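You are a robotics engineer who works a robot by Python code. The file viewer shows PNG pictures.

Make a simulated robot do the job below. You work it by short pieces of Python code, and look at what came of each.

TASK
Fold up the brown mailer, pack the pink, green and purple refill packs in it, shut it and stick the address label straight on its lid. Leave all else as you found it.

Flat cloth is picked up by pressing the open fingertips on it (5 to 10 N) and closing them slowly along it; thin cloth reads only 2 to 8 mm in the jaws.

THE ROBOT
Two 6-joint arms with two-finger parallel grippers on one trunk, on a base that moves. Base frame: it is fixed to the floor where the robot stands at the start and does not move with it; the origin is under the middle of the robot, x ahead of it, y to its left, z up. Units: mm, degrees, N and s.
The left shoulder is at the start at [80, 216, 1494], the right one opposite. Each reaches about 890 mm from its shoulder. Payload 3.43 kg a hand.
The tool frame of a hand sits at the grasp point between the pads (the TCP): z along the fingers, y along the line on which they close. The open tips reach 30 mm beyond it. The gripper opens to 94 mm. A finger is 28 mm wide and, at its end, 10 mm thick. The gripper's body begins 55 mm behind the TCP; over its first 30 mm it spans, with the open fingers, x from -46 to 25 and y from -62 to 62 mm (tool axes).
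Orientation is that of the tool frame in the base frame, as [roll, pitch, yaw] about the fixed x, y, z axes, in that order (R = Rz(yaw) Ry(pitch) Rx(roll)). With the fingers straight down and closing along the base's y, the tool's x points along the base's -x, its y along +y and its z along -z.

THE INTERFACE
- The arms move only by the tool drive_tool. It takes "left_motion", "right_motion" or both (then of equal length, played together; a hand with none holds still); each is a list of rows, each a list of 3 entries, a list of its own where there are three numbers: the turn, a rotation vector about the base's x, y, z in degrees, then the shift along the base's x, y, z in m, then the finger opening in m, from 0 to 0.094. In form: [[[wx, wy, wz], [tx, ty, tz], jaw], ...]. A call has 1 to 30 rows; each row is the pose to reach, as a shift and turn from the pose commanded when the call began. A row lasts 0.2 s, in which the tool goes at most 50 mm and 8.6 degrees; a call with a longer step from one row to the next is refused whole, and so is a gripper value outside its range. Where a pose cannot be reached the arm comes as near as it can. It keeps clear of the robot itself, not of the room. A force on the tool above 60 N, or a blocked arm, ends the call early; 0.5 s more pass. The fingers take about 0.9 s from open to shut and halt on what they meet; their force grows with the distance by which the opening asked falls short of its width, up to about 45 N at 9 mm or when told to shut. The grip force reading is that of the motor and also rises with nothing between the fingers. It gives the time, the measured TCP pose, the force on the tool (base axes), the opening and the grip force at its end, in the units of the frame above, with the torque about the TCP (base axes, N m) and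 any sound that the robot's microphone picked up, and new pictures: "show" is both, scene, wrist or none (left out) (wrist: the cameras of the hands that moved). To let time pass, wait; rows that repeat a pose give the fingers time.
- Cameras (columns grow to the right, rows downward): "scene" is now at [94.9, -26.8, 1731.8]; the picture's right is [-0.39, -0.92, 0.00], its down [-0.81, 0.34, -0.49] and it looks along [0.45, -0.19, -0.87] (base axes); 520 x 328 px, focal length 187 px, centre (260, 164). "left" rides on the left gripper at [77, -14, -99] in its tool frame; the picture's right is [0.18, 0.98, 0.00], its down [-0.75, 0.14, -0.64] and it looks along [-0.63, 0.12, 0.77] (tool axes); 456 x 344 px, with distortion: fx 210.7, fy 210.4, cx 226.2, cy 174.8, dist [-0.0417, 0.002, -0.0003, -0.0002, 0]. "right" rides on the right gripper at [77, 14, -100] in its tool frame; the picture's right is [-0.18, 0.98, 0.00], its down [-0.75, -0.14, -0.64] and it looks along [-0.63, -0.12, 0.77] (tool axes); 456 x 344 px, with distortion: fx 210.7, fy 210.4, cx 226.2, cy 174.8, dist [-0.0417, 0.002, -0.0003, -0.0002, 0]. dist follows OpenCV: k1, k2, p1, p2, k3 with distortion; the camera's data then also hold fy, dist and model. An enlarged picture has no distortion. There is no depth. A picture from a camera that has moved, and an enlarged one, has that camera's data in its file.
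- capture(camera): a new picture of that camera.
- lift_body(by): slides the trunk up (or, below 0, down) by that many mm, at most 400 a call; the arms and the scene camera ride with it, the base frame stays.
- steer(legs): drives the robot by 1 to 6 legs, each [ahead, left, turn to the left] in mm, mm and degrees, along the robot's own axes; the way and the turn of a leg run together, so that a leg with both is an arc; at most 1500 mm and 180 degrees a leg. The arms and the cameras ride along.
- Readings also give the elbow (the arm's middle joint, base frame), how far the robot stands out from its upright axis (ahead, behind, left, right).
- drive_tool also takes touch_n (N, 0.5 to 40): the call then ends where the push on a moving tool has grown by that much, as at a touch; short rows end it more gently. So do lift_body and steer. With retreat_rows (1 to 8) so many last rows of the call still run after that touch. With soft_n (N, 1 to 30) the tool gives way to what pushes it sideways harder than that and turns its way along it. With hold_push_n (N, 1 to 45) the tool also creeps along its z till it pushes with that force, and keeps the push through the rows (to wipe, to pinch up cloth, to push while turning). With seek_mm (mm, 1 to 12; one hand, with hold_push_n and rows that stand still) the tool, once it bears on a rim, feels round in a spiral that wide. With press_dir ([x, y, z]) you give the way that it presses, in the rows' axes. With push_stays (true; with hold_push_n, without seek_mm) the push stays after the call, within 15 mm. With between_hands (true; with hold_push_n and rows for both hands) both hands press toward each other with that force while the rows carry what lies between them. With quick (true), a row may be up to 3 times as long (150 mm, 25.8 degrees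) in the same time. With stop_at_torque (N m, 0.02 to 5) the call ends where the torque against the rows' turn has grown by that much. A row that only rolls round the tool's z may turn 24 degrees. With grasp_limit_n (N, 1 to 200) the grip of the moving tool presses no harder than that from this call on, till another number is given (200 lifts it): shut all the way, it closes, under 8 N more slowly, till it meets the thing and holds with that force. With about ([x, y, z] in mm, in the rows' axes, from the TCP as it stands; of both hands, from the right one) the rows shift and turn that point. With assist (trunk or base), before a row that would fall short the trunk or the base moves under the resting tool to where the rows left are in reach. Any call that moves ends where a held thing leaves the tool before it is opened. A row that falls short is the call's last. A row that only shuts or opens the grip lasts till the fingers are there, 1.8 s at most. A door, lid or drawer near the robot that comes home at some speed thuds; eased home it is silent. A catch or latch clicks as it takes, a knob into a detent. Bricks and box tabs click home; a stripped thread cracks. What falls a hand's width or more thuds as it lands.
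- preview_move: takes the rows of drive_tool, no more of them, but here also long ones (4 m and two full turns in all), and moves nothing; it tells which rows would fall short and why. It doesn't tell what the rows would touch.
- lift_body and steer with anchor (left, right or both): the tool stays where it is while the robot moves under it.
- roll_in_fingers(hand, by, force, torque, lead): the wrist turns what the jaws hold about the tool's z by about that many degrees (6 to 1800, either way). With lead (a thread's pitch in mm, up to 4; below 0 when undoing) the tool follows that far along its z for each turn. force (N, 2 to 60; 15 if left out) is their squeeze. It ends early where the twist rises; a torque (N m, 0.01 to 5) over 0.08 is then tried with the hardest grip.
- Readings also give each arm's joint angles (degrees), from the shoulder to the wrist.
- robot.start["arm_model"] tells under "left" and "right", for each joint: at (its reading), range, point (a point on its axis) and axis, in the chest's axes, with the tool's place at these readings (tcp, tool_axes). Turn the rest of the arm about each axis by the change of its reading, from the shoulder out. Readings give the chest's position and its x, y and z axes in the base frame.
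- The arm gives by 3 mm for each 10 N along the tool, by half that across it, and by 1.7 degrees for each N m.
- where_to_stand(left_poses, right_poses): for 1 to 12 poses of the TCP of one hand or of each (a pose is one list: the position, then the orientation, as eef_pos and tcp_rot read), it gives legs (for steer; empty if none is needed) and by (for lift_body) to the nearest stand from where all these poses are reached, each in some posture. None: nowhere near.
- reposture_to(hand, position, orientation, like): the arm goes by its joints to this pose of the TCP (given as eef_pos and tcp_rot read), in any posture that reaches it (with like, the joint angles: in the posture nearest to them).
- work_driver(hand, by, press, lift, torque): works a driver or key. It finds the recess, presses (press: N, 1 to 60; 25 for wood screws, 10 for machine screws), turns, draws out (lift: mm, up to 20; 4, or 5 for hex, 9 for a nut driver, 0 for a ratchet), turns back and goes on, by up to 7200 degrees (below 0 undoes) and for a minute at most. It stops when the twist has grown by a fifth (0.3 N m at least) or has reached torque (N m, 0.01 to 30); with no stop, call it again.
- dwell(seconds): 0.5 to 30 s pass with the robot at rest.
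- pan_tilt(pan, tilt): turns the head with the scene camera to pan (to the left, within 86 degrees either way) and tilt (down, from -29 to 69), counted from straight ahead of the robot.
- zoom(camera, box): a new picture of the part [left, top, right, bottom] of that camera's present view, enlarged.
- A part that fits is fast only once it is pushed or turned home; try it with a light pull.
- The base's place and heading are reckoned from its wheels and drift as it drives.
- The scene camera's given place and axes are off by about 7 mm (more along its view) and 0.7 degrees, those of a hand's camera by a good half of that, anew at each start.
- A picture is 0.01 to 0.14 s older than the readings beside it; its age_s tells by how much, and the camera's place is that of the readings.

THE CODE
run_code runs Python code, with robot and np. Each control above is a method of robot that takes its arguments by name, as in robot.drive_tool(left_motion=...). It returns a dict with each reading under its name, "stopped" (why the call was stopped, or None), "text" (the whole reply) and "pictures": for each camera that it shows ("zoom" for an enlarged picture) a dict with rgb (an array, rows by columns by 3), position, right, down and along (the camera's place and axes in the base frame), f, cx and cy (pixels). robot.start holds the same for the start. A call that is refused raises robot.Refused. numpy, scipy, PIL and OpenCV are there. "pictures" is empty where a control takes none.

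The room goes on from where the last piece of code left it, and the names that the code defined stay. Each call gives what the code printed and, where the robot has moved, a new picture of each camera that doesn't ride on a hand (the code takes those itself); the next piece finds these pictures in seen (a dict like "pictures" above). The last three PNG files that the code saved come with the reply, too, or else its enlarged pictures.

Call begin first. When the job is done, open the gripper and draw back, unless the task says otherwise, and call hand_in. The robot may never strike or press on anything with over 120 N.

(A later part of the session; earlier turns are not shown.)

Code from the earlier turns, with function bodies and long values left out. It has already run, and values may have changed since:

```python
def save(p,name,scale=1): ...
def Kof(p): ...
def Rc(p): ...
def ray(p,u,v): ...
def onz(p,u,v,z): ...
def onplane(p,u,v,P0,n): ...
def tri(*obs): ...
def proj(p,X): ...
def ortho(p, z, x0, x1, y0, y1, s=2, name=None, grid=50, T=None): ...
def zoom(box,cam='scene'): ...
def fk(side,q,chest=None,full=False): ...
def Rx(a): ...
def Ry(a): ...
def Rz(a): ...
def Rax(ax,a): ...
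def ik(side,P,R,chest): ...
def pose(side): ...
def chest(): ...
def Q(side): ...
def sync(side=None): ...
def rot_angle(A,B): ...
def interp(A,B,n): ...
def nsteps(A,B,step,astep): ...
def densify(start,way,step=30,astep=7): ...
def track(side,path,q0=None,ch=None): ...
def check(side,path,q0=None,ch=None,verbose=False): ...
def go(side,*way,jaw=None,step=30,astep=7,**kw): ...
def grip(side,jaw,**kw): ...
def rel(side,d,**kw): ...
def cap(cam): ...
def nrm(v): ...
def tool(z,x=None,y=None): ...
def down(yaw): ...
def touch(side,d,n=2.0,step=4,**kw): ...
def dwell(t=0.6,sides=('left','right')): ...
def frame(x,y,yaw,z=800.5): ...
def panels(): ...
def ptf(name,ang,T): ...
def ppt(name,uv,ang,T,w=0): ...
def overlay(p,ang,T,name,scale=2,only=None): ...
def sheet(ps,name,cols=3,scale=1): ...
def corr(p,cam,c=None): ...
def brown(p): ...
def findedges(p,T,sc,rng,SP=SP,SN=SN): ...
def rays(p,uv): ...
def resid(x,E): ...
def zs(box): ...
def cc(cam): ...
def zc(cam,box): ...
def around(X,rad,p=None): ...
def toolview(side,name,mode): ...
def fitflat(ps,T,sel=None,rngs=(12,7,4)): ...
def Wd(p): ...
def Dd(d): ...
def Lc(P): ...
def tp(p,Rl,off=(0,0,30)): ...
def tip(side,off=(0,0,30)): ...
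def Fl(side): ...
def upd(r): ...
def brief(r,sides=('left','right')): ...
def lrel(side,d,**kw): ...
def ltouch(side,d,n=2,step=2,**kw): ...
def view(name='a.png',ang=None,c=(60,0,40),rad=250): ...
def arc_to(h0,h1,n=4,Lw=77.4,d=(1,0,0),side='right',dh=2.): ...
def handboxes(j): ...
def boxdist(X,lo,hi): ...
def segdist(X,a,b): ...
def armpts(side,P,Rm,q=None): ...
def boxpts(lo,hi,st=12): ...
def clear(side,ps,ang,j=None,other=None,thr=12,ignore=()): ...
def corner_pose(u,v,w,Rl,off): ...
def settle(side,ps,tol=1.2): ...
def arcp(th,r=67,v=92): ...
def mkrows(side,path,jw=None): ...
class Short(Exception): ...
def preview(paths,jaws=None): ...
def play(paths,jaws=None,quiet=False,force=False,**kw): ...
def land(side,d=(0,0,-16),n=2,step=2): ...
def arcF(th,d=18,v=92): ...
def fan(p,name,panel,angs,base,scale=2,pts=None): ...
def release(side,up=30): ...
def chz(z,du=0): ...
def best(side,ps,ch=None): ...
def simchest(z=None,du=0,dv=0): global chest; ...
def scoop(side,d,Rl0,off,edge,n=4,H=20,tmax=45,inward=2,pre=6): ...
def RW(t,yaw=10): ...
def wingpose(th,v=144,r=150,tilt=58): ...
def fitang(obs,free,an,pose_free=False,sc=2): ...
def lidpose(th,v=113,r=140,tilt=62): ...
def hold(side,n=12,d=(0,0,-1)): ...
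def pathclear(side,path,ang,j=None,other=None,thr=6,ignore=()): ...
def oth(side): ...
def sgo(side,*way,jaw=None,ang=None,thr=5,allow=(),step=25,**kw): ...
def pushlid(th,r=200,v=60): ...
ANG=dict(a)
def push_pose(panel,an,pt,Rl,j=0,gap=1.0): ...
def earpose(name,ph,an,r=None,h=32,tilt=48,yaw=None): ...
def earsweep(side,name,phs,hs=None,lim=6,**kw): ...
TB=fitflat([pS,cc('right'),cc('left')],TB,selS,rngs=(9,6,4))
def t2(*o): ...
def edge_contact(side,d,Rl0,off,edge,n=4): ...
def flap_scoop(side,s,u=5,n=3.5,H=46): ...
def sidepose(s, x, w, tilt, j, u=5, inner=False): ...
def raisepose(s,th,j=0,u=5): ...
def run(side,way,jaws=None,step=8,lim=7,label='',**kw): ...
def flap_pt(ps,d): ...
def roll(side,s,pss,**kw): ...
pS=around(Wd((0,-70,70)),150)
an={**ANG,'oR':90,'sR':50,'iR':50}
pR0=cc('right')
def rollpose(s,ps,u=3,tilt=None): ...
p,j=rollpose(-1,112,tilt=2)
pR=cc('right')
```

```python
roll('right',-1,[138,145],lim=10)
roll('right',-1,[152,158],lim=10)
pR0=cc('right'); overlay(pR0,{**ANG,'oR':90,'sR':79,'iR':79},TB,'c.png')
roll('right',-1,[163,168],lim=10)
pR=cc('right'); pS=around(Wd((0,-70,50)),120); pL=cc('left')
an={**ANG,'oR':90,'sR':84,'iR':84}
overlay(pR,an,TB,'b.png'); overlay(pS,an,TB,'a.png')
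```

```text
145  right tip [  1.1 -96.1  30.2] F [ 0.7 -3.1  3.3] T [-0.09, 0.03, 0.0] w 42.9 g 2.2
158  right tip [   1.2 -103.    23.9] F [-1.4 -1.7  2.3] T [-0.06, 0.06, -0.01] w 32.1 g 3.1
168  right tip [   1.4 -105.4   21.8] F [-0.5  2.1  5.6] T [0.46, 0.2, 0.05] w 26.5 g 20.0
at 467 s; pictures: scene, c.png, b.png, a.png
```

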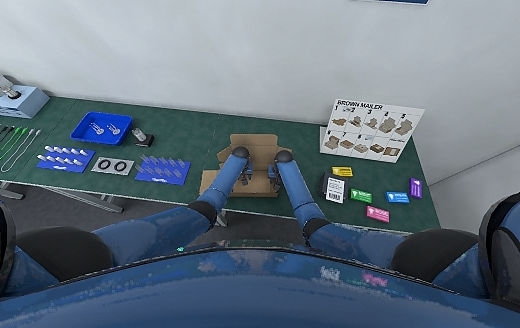

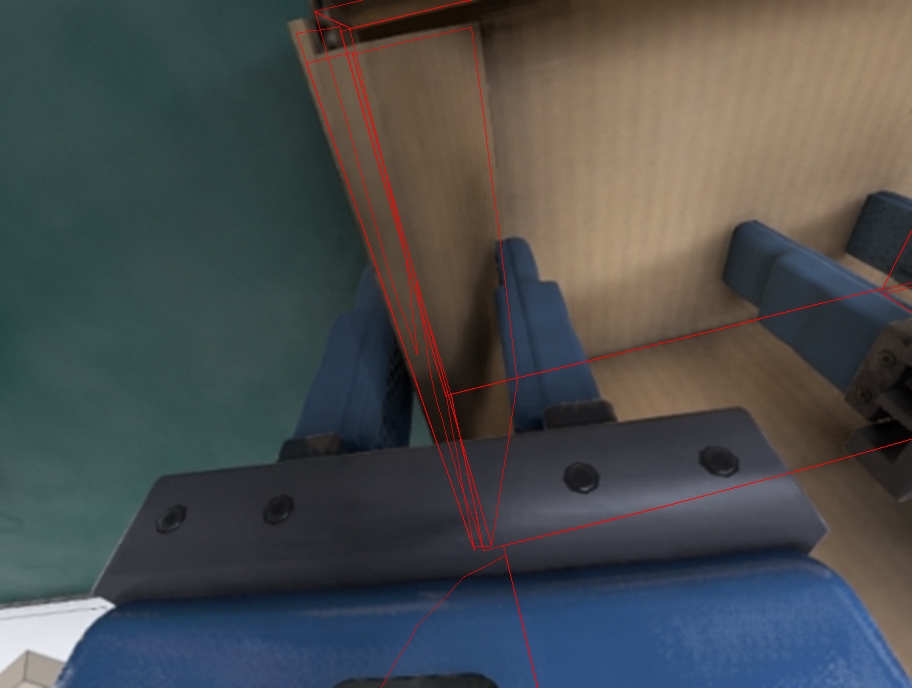

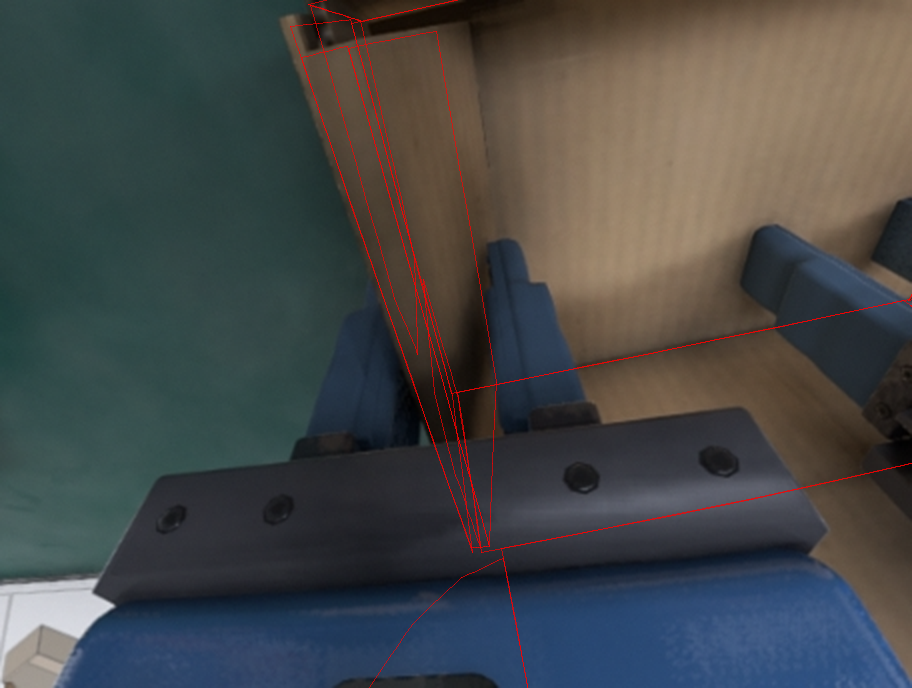

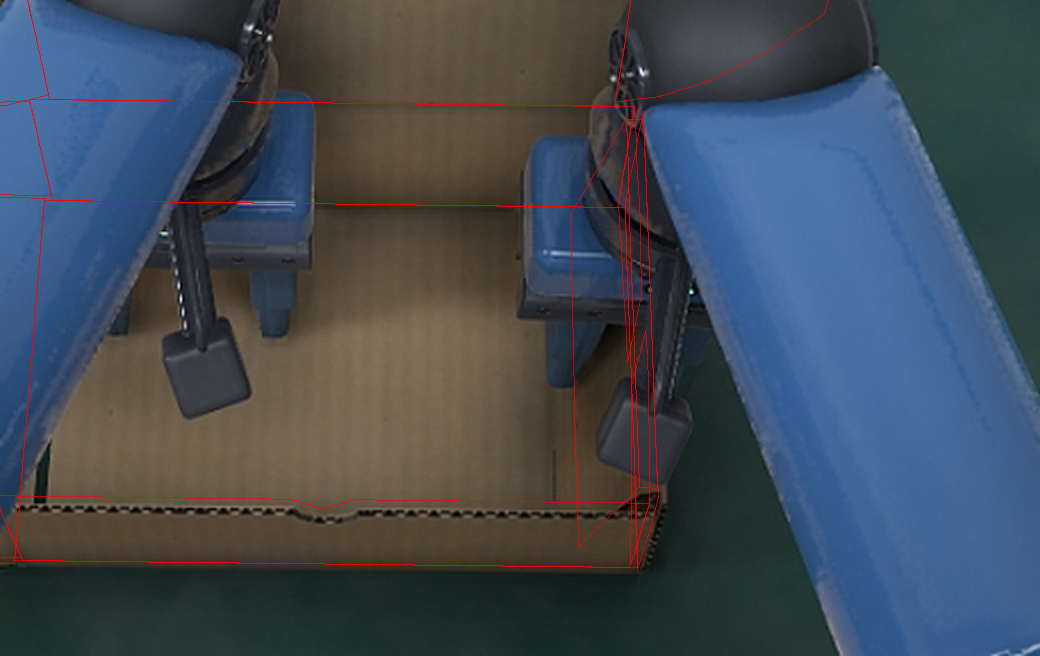

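```python
z1=zc('right',[120,0,260,105]); save(z1,'a.png',2)
z2=around(Wd((-72,-108,50)),45); save(z2,'b.png',2)
z3=zc('left',[0,30,200,180]); save(z3,'c.png',2)
dwell(0.6)
```

```text
left tip [28.8 53.7  2.8] F [-2.5  2.7 18.2] T [0.04, 0.13, -0.07] w 50.4 g 0.0
  right tip [   1.5 -105.6   21.9] F [-0.4  2.   5.3] T [0.48, 0.24, 0.06] w 26.0 g 19.7
at 468 s; pictures: scene, a.png, b.png, c.png
```

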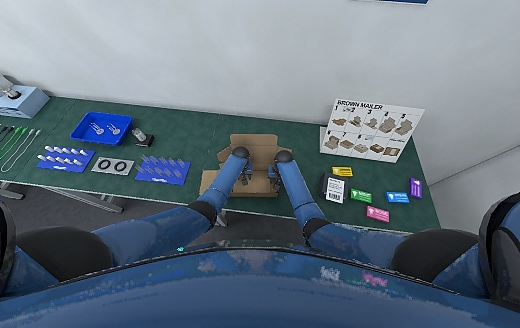

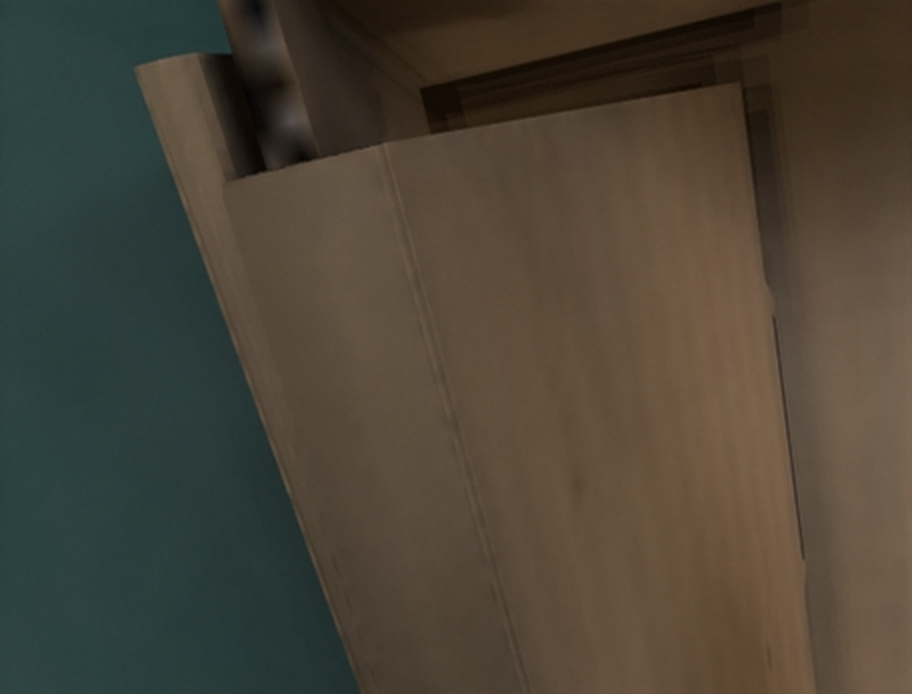

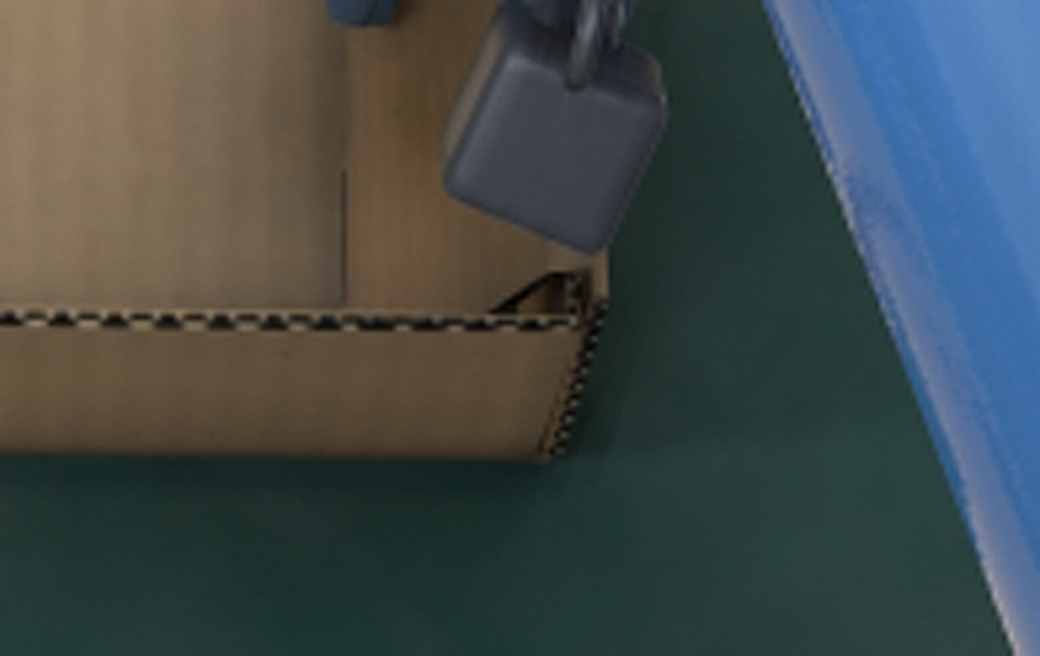

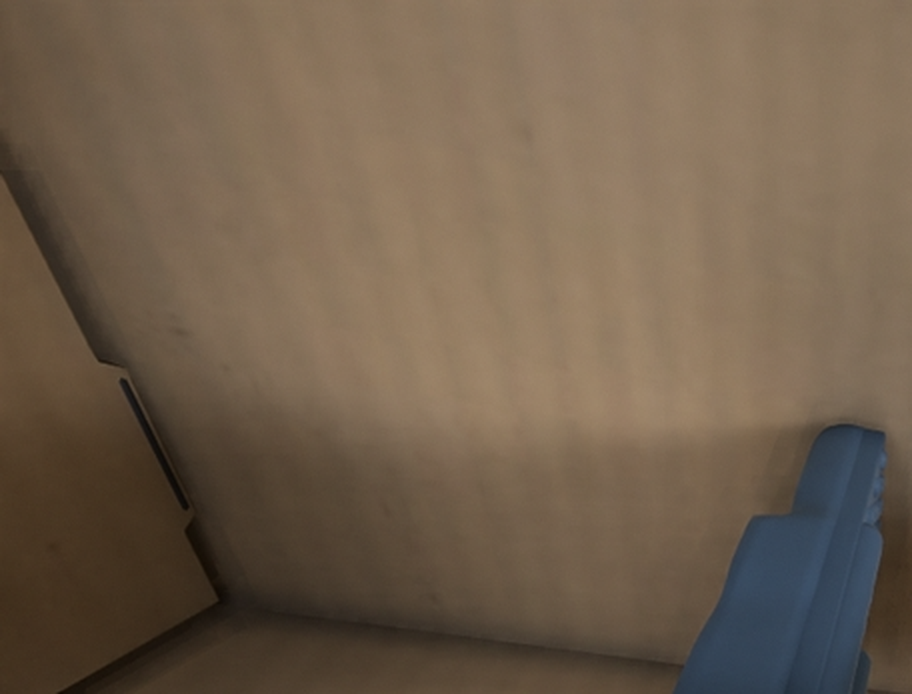

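```python
def pinchpose(s,xo,w,t,j,u=3):
    # (xo,w): inner bottom corner of the outer finger
    return tp((u,s*xo,w),Rx(-s*t)@down(0),(0,s*j/2,30))
print(tip('right',(0,-13,30)),tip('right',(0,13,30)))
run('right',[pinchpose(-1,118,20,7,29)],[29],label='ease',lim=12)
run('right',[pinchpose(-1,117,19,9,25),pinchpose(-1,117,20,11,21)],[25,21],label='a',lim=14)
run('right',[pinchpose(-1,117,21,12,17)],[17],label='b',lim=14)
pR=cc('right'); overlay(pR,{**ANG,'oR':90,'sR':85,'iR':85},TB,'b.png'); z3=zc('left',[0,30,200,180]); save(z3,'c.png',2)
```

```text
[   1.5 -118.6   20.8] [  1.4 -92.7  23. ]
ease  right tip [   1.4 -104.5   22.7] F [ 0.7 -1.1  0.4] T [-0.05, -0.01, -0.05] w 29.4 g 1.5
a  right tip [   2.3 -107.7   21.6] F [2.4 3.4 0.1] T [-0.12, 0.07, -0.05] w 23.6 g 13.5
b  right tip [   2.2 -107.7   21.7] F [1.8 9.5 0. ] T [-0.46, 0.16, 0.02] w 23.7 g 26.3
at 473 s; pictures: scene, b.png, c.png
```

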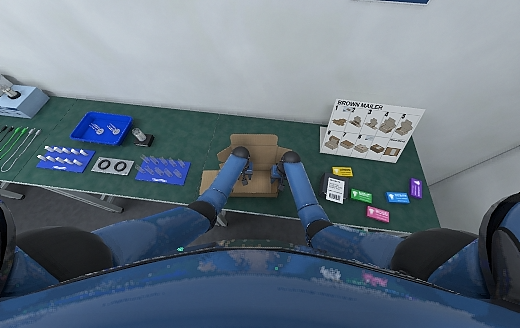

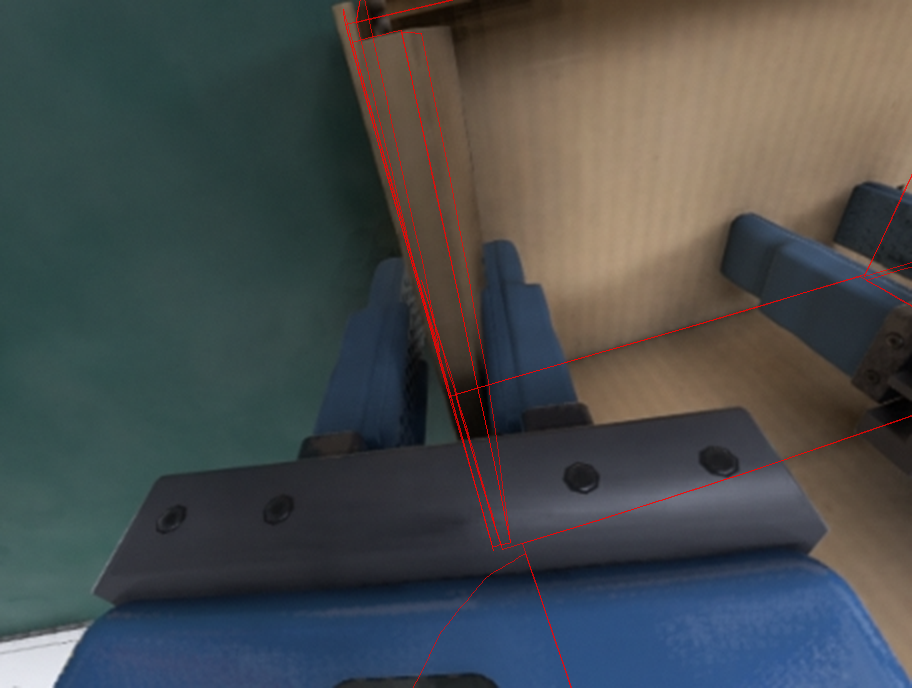

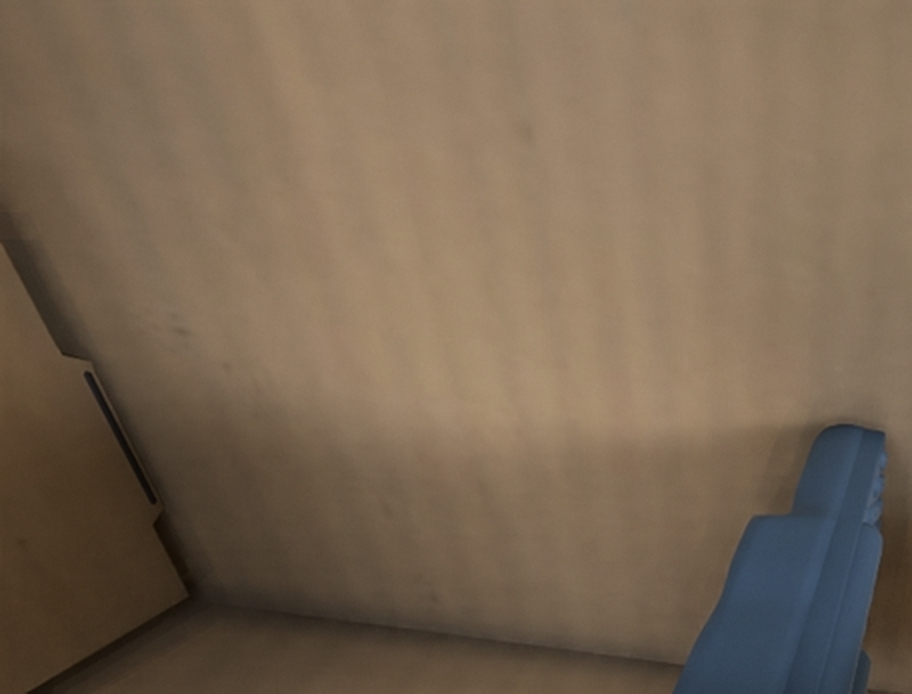

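```python
sync('right')
run('right',[sidepose(-1,93,24,9,27,3,True)],[27],label='ease',lim=14)
hold('left',32)
run('right',[sidepose(-1,91,22,3,34,3,True),sidepose(-1,87,10,-3,44,3,True)],[34,44],label='low',lim=14,step=4)
offI=(0,22,30); print(tip('right',offI))
z3=zc('left',[0,30,200,180]); save(z3,'c.png',2)
for x,w in[(90,10.5),(93,11.5),(96,12.5)]:
    run('right',[sidepose(-1,x,w,-3,44,3,True)],label=str(x),lim=22,step=1.5); print('    ',tip('right',offI))
pR=cc('right'); overlay(pR,{**ANG,'oR':90,'sR':85,'iR':85},TB,'b.png'); z3=zc('left',[0,30,200,180]); save(z3,'a.png',2)
```

```text
ease  right tip [   2.2 -108.9   22. ] F [-0.2  0.7  0.1] T [-0.01, 0.02, 0.03] w 27.5 g 0.4
  left tip [28.9 53.5  2.7] F [-6.3  2.8 30.2] T [0.02, 0.23, -0.11] w 50.4 g 0.0
low  right tip [   2.2 -111.    12.5] F [-0.7  0.9 -0.1] T [0.01, -0.02, 0.0] w 44.5 g 0.6
[  2.2 -89.   11.7]
90  right tip [   2.  -112.1   12.6] F [-0.1  3.2 -0.3] T [0.1, 0.04, -0.02] w 44.9 g 1.4
     [  2.  -90.1  11.9]
93  right tip [   2.9 -114.5   13.4] F [-0.1  6.9 -2.7] T [0.16, 0.0, 0.01] w 45.1 g 3.4
     [  3.  -92.5  12.8]
96  right tip [   2.2 -116.6   13.9] F [ 0.7  8.6 -3. ] T [0.18, -0.01, 0.01] w 45.3 g 4.0
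     [  2.2 -94.6  13.3]
at 483 s; pictures: scene, c.png, b.png, a.png
```

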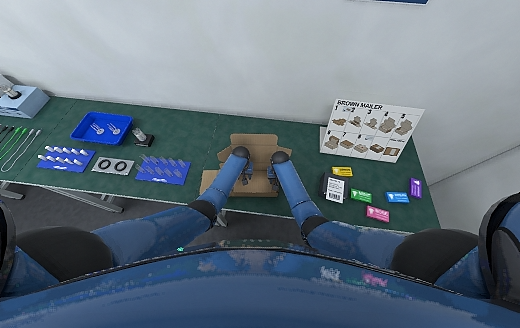

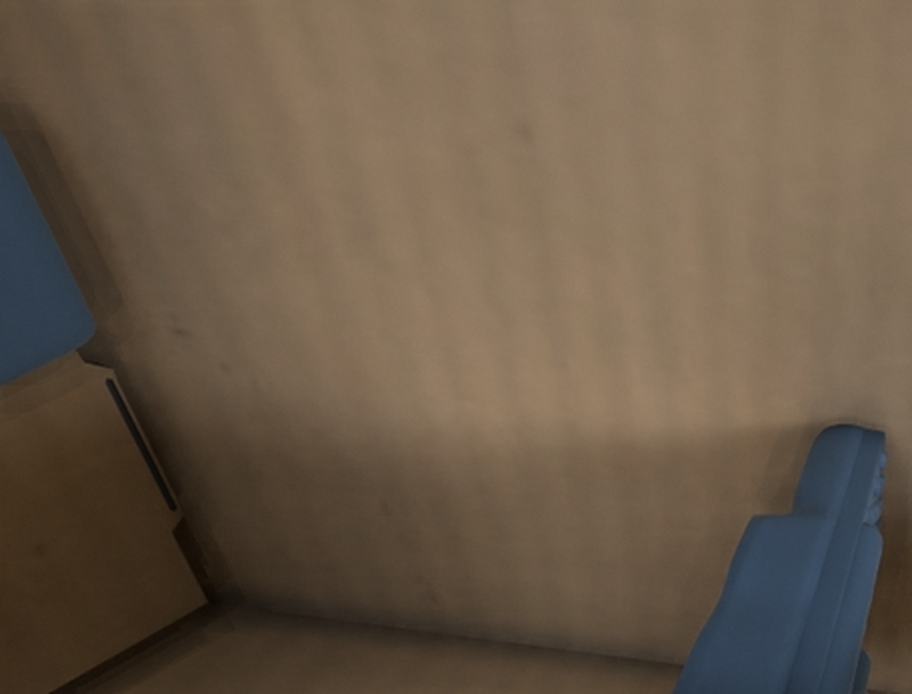

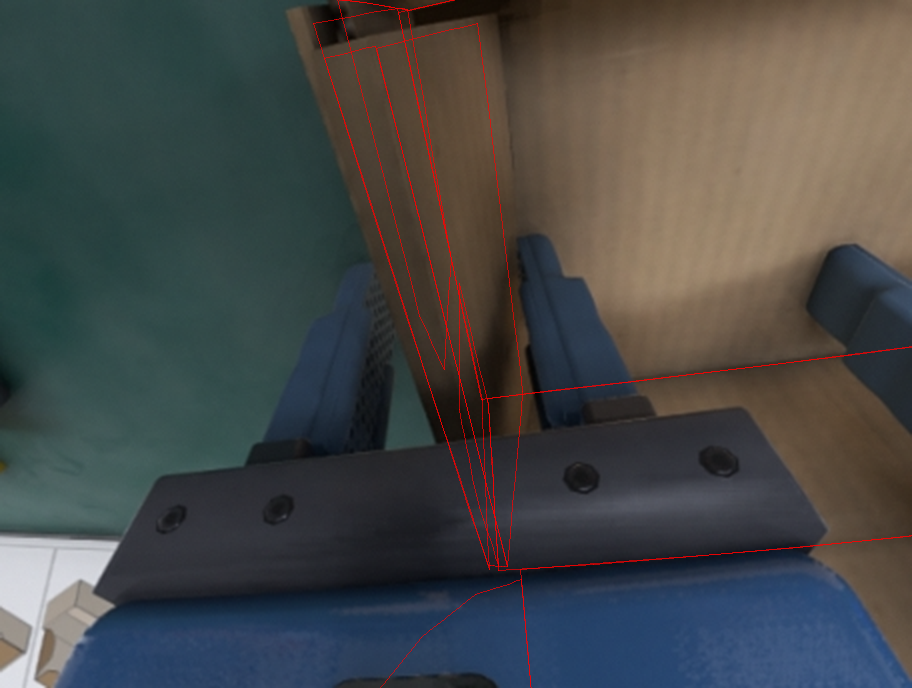

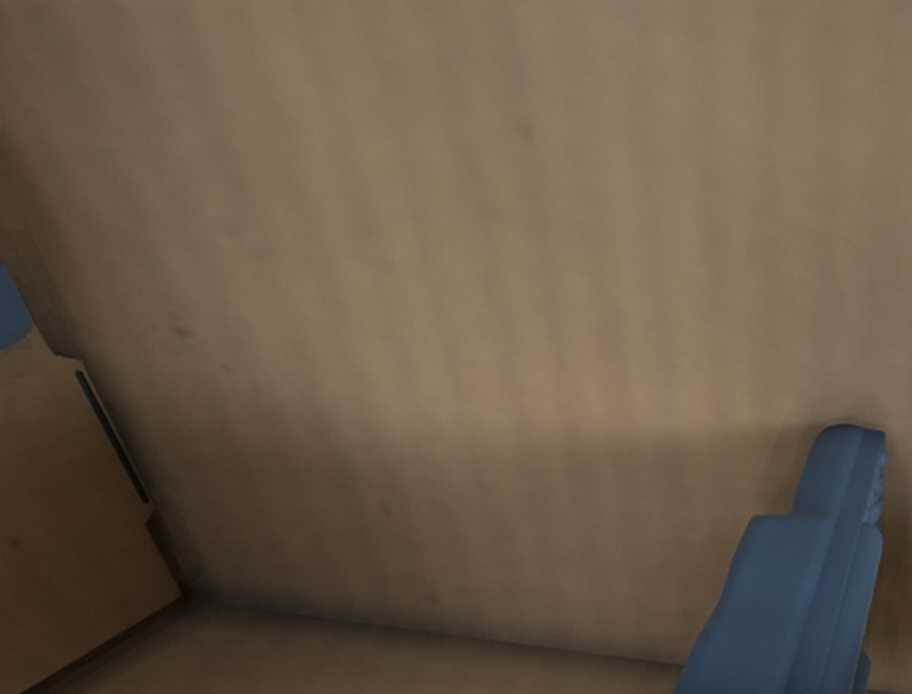

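```python
for x,w in[(99,13.5),(102,14.3),(105,14.6),(107.5,14.6)]:
    run('right',[sidepose(-1,x,w,-3,44,3,True)],label=str(x),lim=24,step=1.5); print('    ',tip('right',offI))
pR=cc('right'); overlay(pR,{**ANG,'oR':90,'sR':90,'iR':90},TB,'b.png'); z3=zc('left',[0,30,200,180]); save(z3,'a.png',2); dwell(0.5)
```

```text
99  right tip [   3.3 -118.7   14.9] F [ 1.1  9.3 -3.7] T [0.21, -0.03, -0.02] w 45.5 g 4.2
     [  3.4 -96.8  14.3]
  ! right off by 1.7 mm 1.5 deg
102  right tip [   2.6 -122.    16.1] F [ 1.3 10.2 -4.1] T [0.2, -0.05, -0.01] w 45.4 g 4.3
     [   2.7 -100.    15.5]
  ! right off by 2.7 mm 1.8 deg
105  right tip [   2.1 -123.7   15.5] F [ 1.  12.6 -3. ] T [0.31, -0.01, -0.02] w 45.8 g 6.5
     [   2.1 -101.7   15. ]
  ! right off by 1.7 mm 1.7 deg
107.5  right tip [   2.9 -127.    16. ] F [ 1.  12.  -2.8] T [0.31, 0.01, -0.05] w 45.8 g 5.8
     [   2.9 -105.    15.5]
  left tip [30.4 53.1  3. ] F [-7.  -0.7 32.5] T [0.06, 0.22, -0.06] w 50.4 g 0.1
  right tip [   2.9 -127.1   16. ] F [ 0.6 11.7 -3.1] T [0.29, -0.03, 0.02] w 45.8 g 5.7
at 489 s; pictures: scene, b.png, a.png
```

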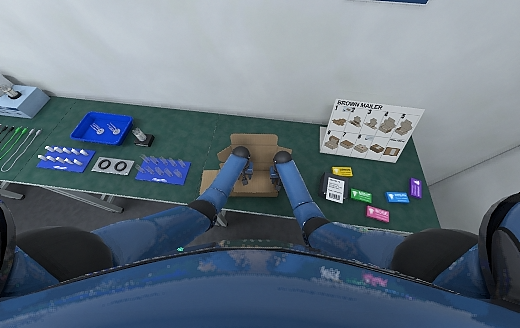

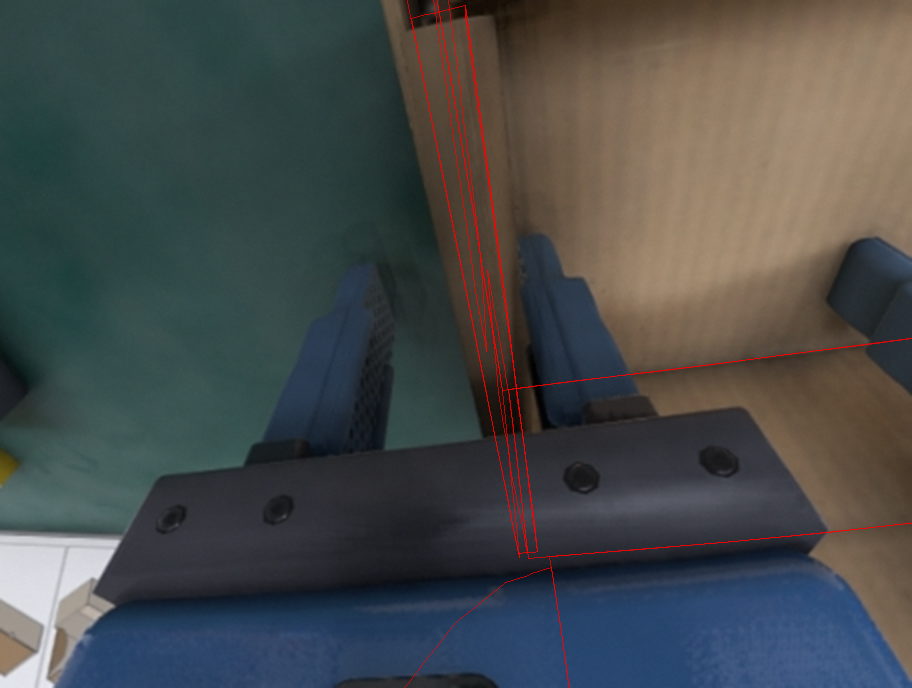

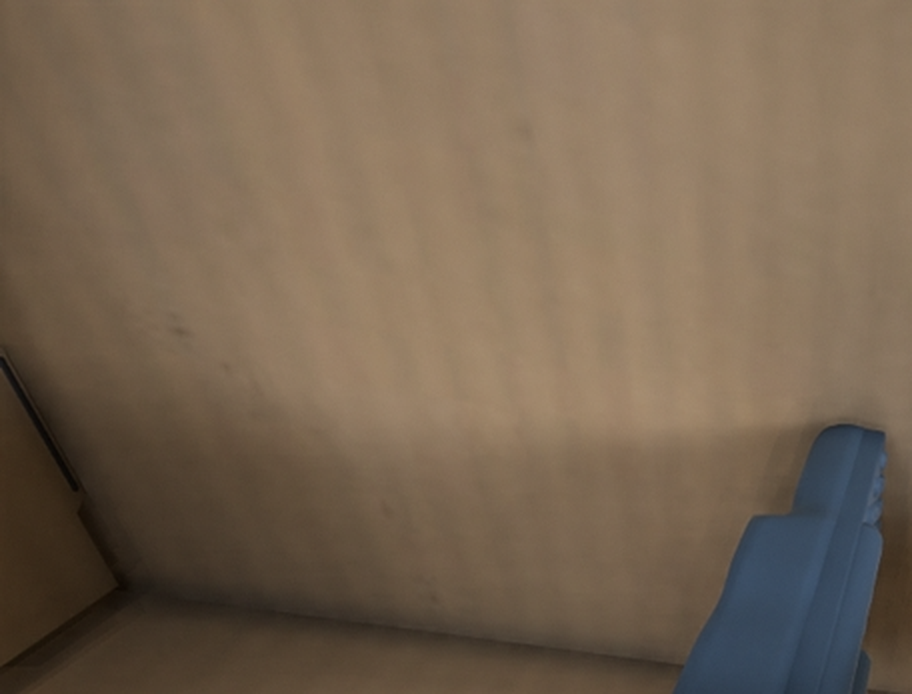

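```python
for x,w in[(109.5,14),(111.5,13.3)]:
    run('right',[sidepose(-1,x,w,-3,44,3,True)],label=str(x),lim=24,step=1.); print('    ',tip('right',offI))
pR=cc('right'); overlay(pR,{**ANG,'oR':90,'sR':90,'iR':90},TB,'b.png'); z3=zc('left',[0,30,150,180]); save(z3,'a.png',2); dwell(0.5)
```

```text
! right off by 4.4 mm 1.8 deg
109.5  right tip [   1.8 -126.9   16.2] F [-1.9 13.2 -0.8] T [0.41, -0.02, 0.03] w 45.8 g 6.2
     [   1.8 -104.9   15.7]
  ! right off by 4.7 mm 1.9 deg
111.5  right tip [   2.7 -128.4   15.9] F [-0.2 14.   1.2] T [0.36, 0.04, 0.01] w 46.0 g 6.8
     [   2.7 -106.4   15.5]
  left tip [30.3 52.9  3. ] F [-6.2 -1.4 31.8] T [0.1, 0.23, -0.03] w 50.4 g 0.0
  right tip [   2.7 -128.6   15.9] F [-0.2 13.7  1.2] T [0.36, 0.06, 0.01] w 46.0 g 6.7
at 492 s; pictures: scene, b.png, a.png
```

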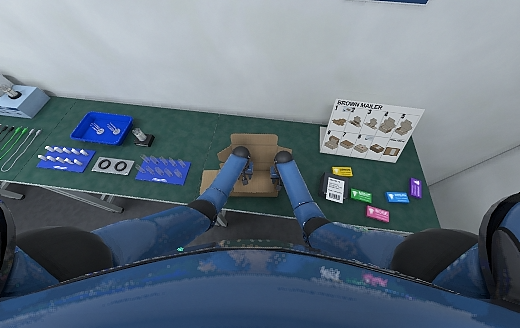

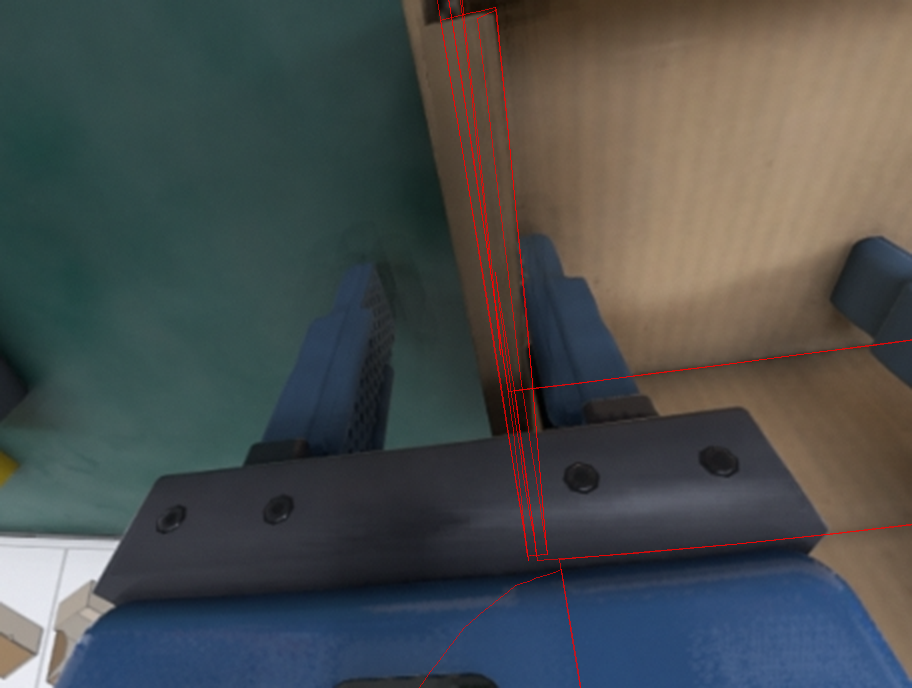

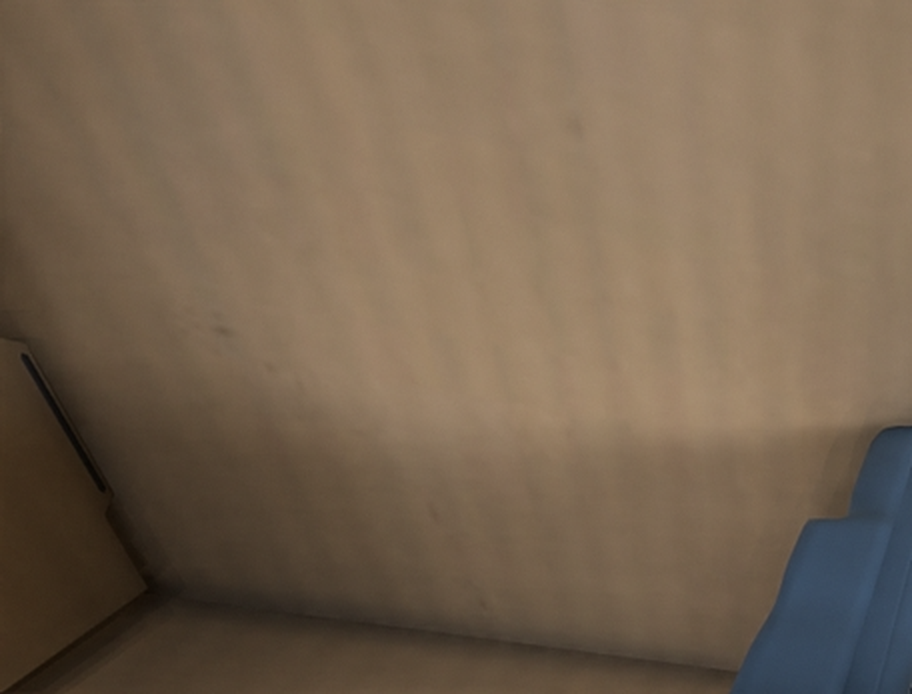

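```python
for x,w in[(113,15),(114.5,15),(116,14.3)]:
    run('right',[sidepose(-1,x,w,-3,44,3,True)],label=str(x),lim=24,step=1.); print('    ',tip('right',offI))
pR=cc('right'); overlay(pR,{**ANG,'oR':90,'sR':90,'iR':90},TB,'b.png'); z3=zc('left',[0,30,150,180]); save(z3,'a.png',2); dwell(0.5)
```

```text
! right off by 2.6 mm 1.5 deg
113  right tip [   3.1 -132.4   15.9] F [ 1.5 15.4 -5.5] T [-0.05, 0.02, -0.02] w 46.1 g 8.1
     [   3.1 -110.4   15.2]
114.5  right tip [   3.5 -132.3   16.3] F [ 1.2 16.5 -3.5] T [-0.03, 0.01, -0.03] w 46.2 g 8.4
     [   3.5 -110.3   15.6]
  ! right off by 4.9 mm 1.1 deg
116  right tip [   2.4 -133.2   16.3] F [ 0.6 18.1 -3.3] T [-0.06, -0.02, -0.01] w 46.3 g 9.1
     [   2.4 -111.2   15.6]
  left tip [30.8 52.2  2. ] F [-6.2 -3.5 32.4] T [0.08, 0.26, 0.05] w 50.4 g 0.1
  right tip [   2.4 -133.3   16.3] F [ 0.7 19.3 -4. ] T [-0.05, -0.01, -0.01] w 46.3 g 9.6
at 497 s; pictures: scene, b.png, a.png
```

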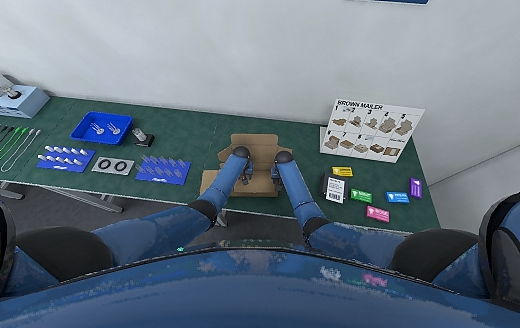

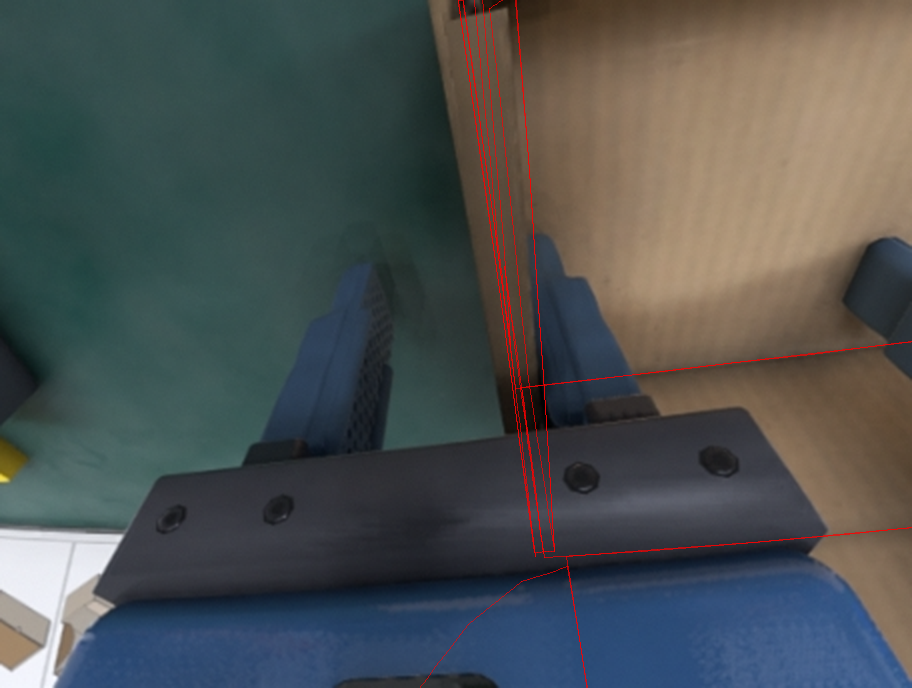

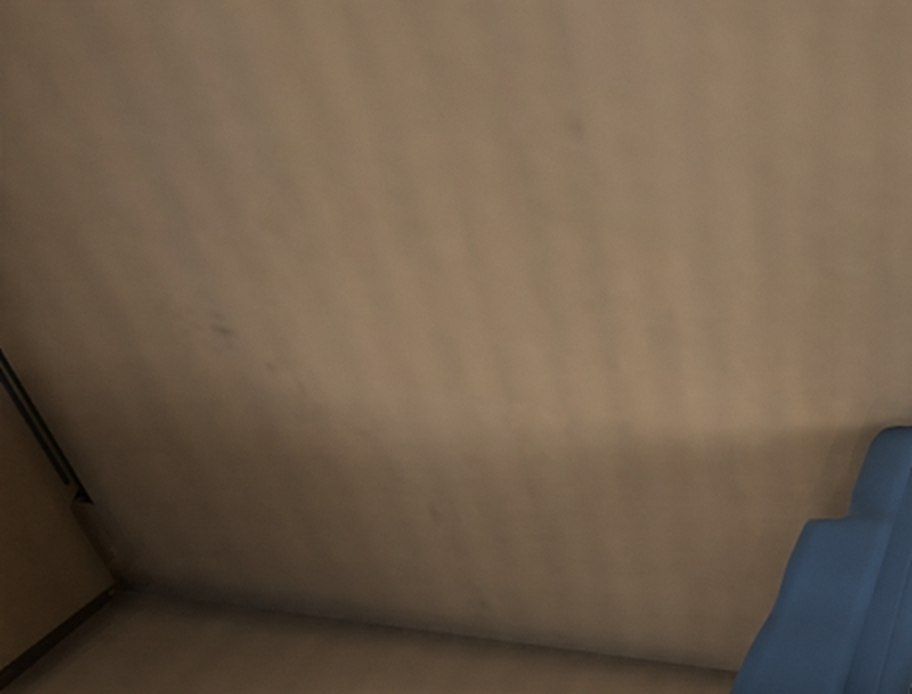

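```python
for x,w in[(114,12),(113,9.5)]:
    run('right',[sidepose(-1,x,w,-3,44,3,True)],label=str(x),lim=24,step=1.); print('    ',tip('right',offI))
z3=zc('left',[0,30,150,180]); save(z3,'c.png',2)
run('right',[sidepose(-1,108,11,-3,44,3,True),sidepose(-1,96,13,0,44,3,True)],label='off',lim=24,step=3.)
pR=cc('right'); overlay(pR,{**ANG,'oR':90,'sR':90,'iR':90},TB,'b.png'); z3=zc('left',[0,30,150,180]); save(z3,'a.png',2); dwell(0.5)
```

```text
114  right tip [   2.5 -132.9   15.9] F [-0.2 14.3  0.6] T [0.02, 0.05, 0.03] w 46.3 g 7.3
     [   2.5 -111.    15.2]
  ! right off by 5.1 mm 1.2 deg
  >> heard: click, click
113  right tip [   2.4 -133.1   15.5] F [-1.3 10.6  6.6] T [0.16, -0.01, 0.05] w 45.9 g 5.1
     [   2.4 -111.1   14.8]
  ! right off by 4.2 mm 0.4 deg
off  right tip [   3.8 -121.7   14.4] F [ 0.2  0.1 -0.5] T [-0.02, 0.03, 0.0] w 44.5 g 0.1
  left tip [30.8 52.   2. ] F [-5.5  0.6 32.2] T [0.09, 0.21, 0.01] w 50.4 g 0.1
  right tip [   3.8 -121.7   14.4] F [-0.   0.2  0.2] T [0.01, -0.01, -0.02] w 44.5 g 0.1
at 502 s; pictures: scene, c.png, b.png, a.png
```

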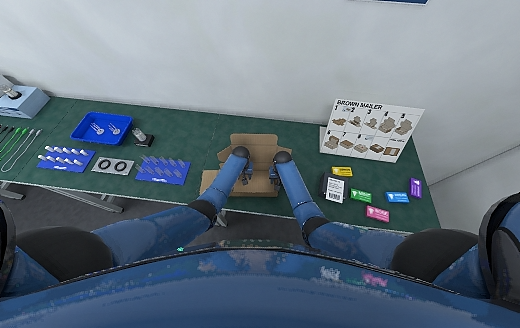

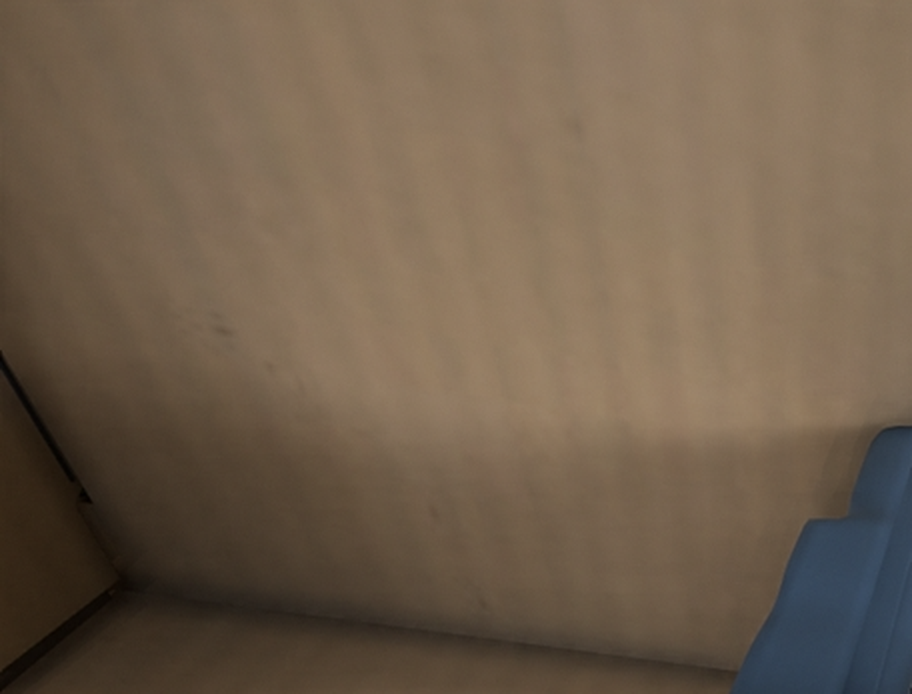

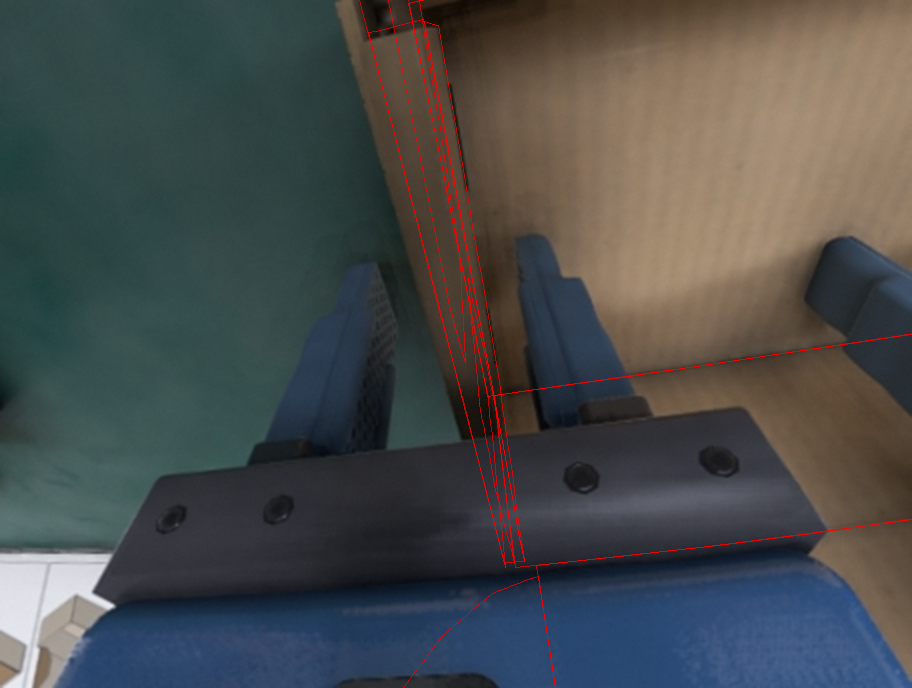

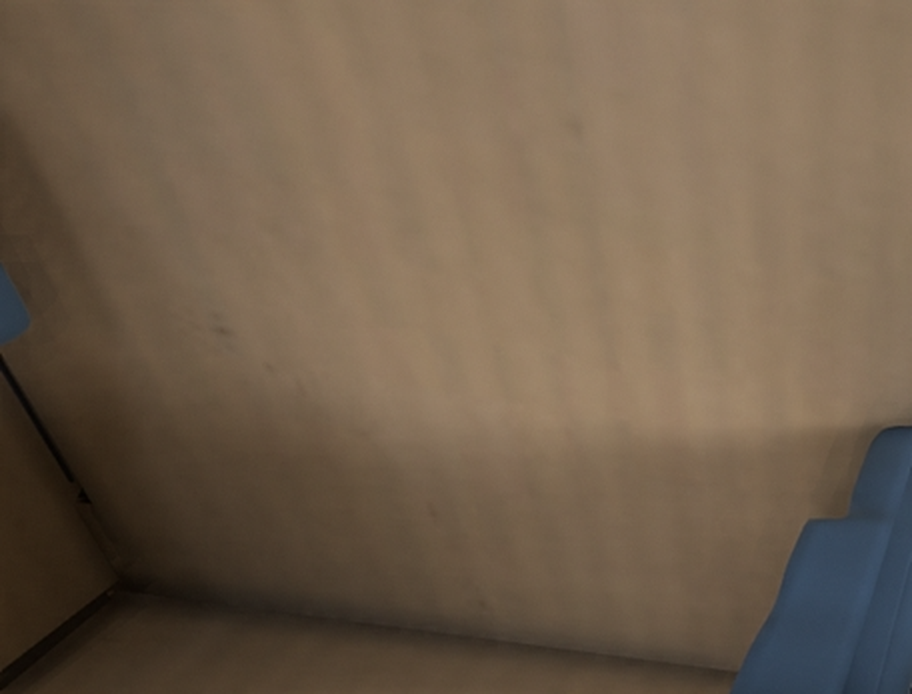

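```python
ANG.update(oR=89,sR=90,iR=90,eBR=90,eFR=90,F=89,B=88.5)
sync('right')
go('right',tp((3,-114,15),down(0)),tp((3,-114,105),down(0)),step=12,quiet=True)
go('right',tp((5,-113,92),down(0)),jaw=0,step=6,quiet=True); settle('right',tp((5,-113,90),down(0)))
land('right',(0,0,-16)); hold('right',22)
release('left',30)
sgo('left',tp((0,55,60),down(0)),tp((-20,90,120),Ry(-20)@down(-30)),allow=['/lid'],quiet=True)
grip('left',0,quiet=True)
pS=around(Wd((20,20,60)),230); overlay(pS,ANG,TB,'a.png'); overlay(cc('right'),ANG,TB,'b.png'); overlay(cc('left'),ANG,TB,'c.png')
```

```text
right tip [   5.  -114.3   81.1] F [ 0.5  1.  -0.2] T [0.03, -0.03, 0.0] w 0.2 g 31.4
  STOPPED: stopped in row 6 (right hand): the force on the tool changed by as much as was asked; the commanded pose now l
  right tip [   5.8 -112.5   80.2] F [-2.7 -0.3 18.5] T [-0.02, 0.18, 0.01] w 0.2 g 31.1
  left tip [29.3 53.3 16.5] F [ 0.8  0.  -0.6] T [0.01, 0.01, -0.01] w 50.4 g 0.1
at 515 s; pictures: scene, a.png, b.png, c.png
```

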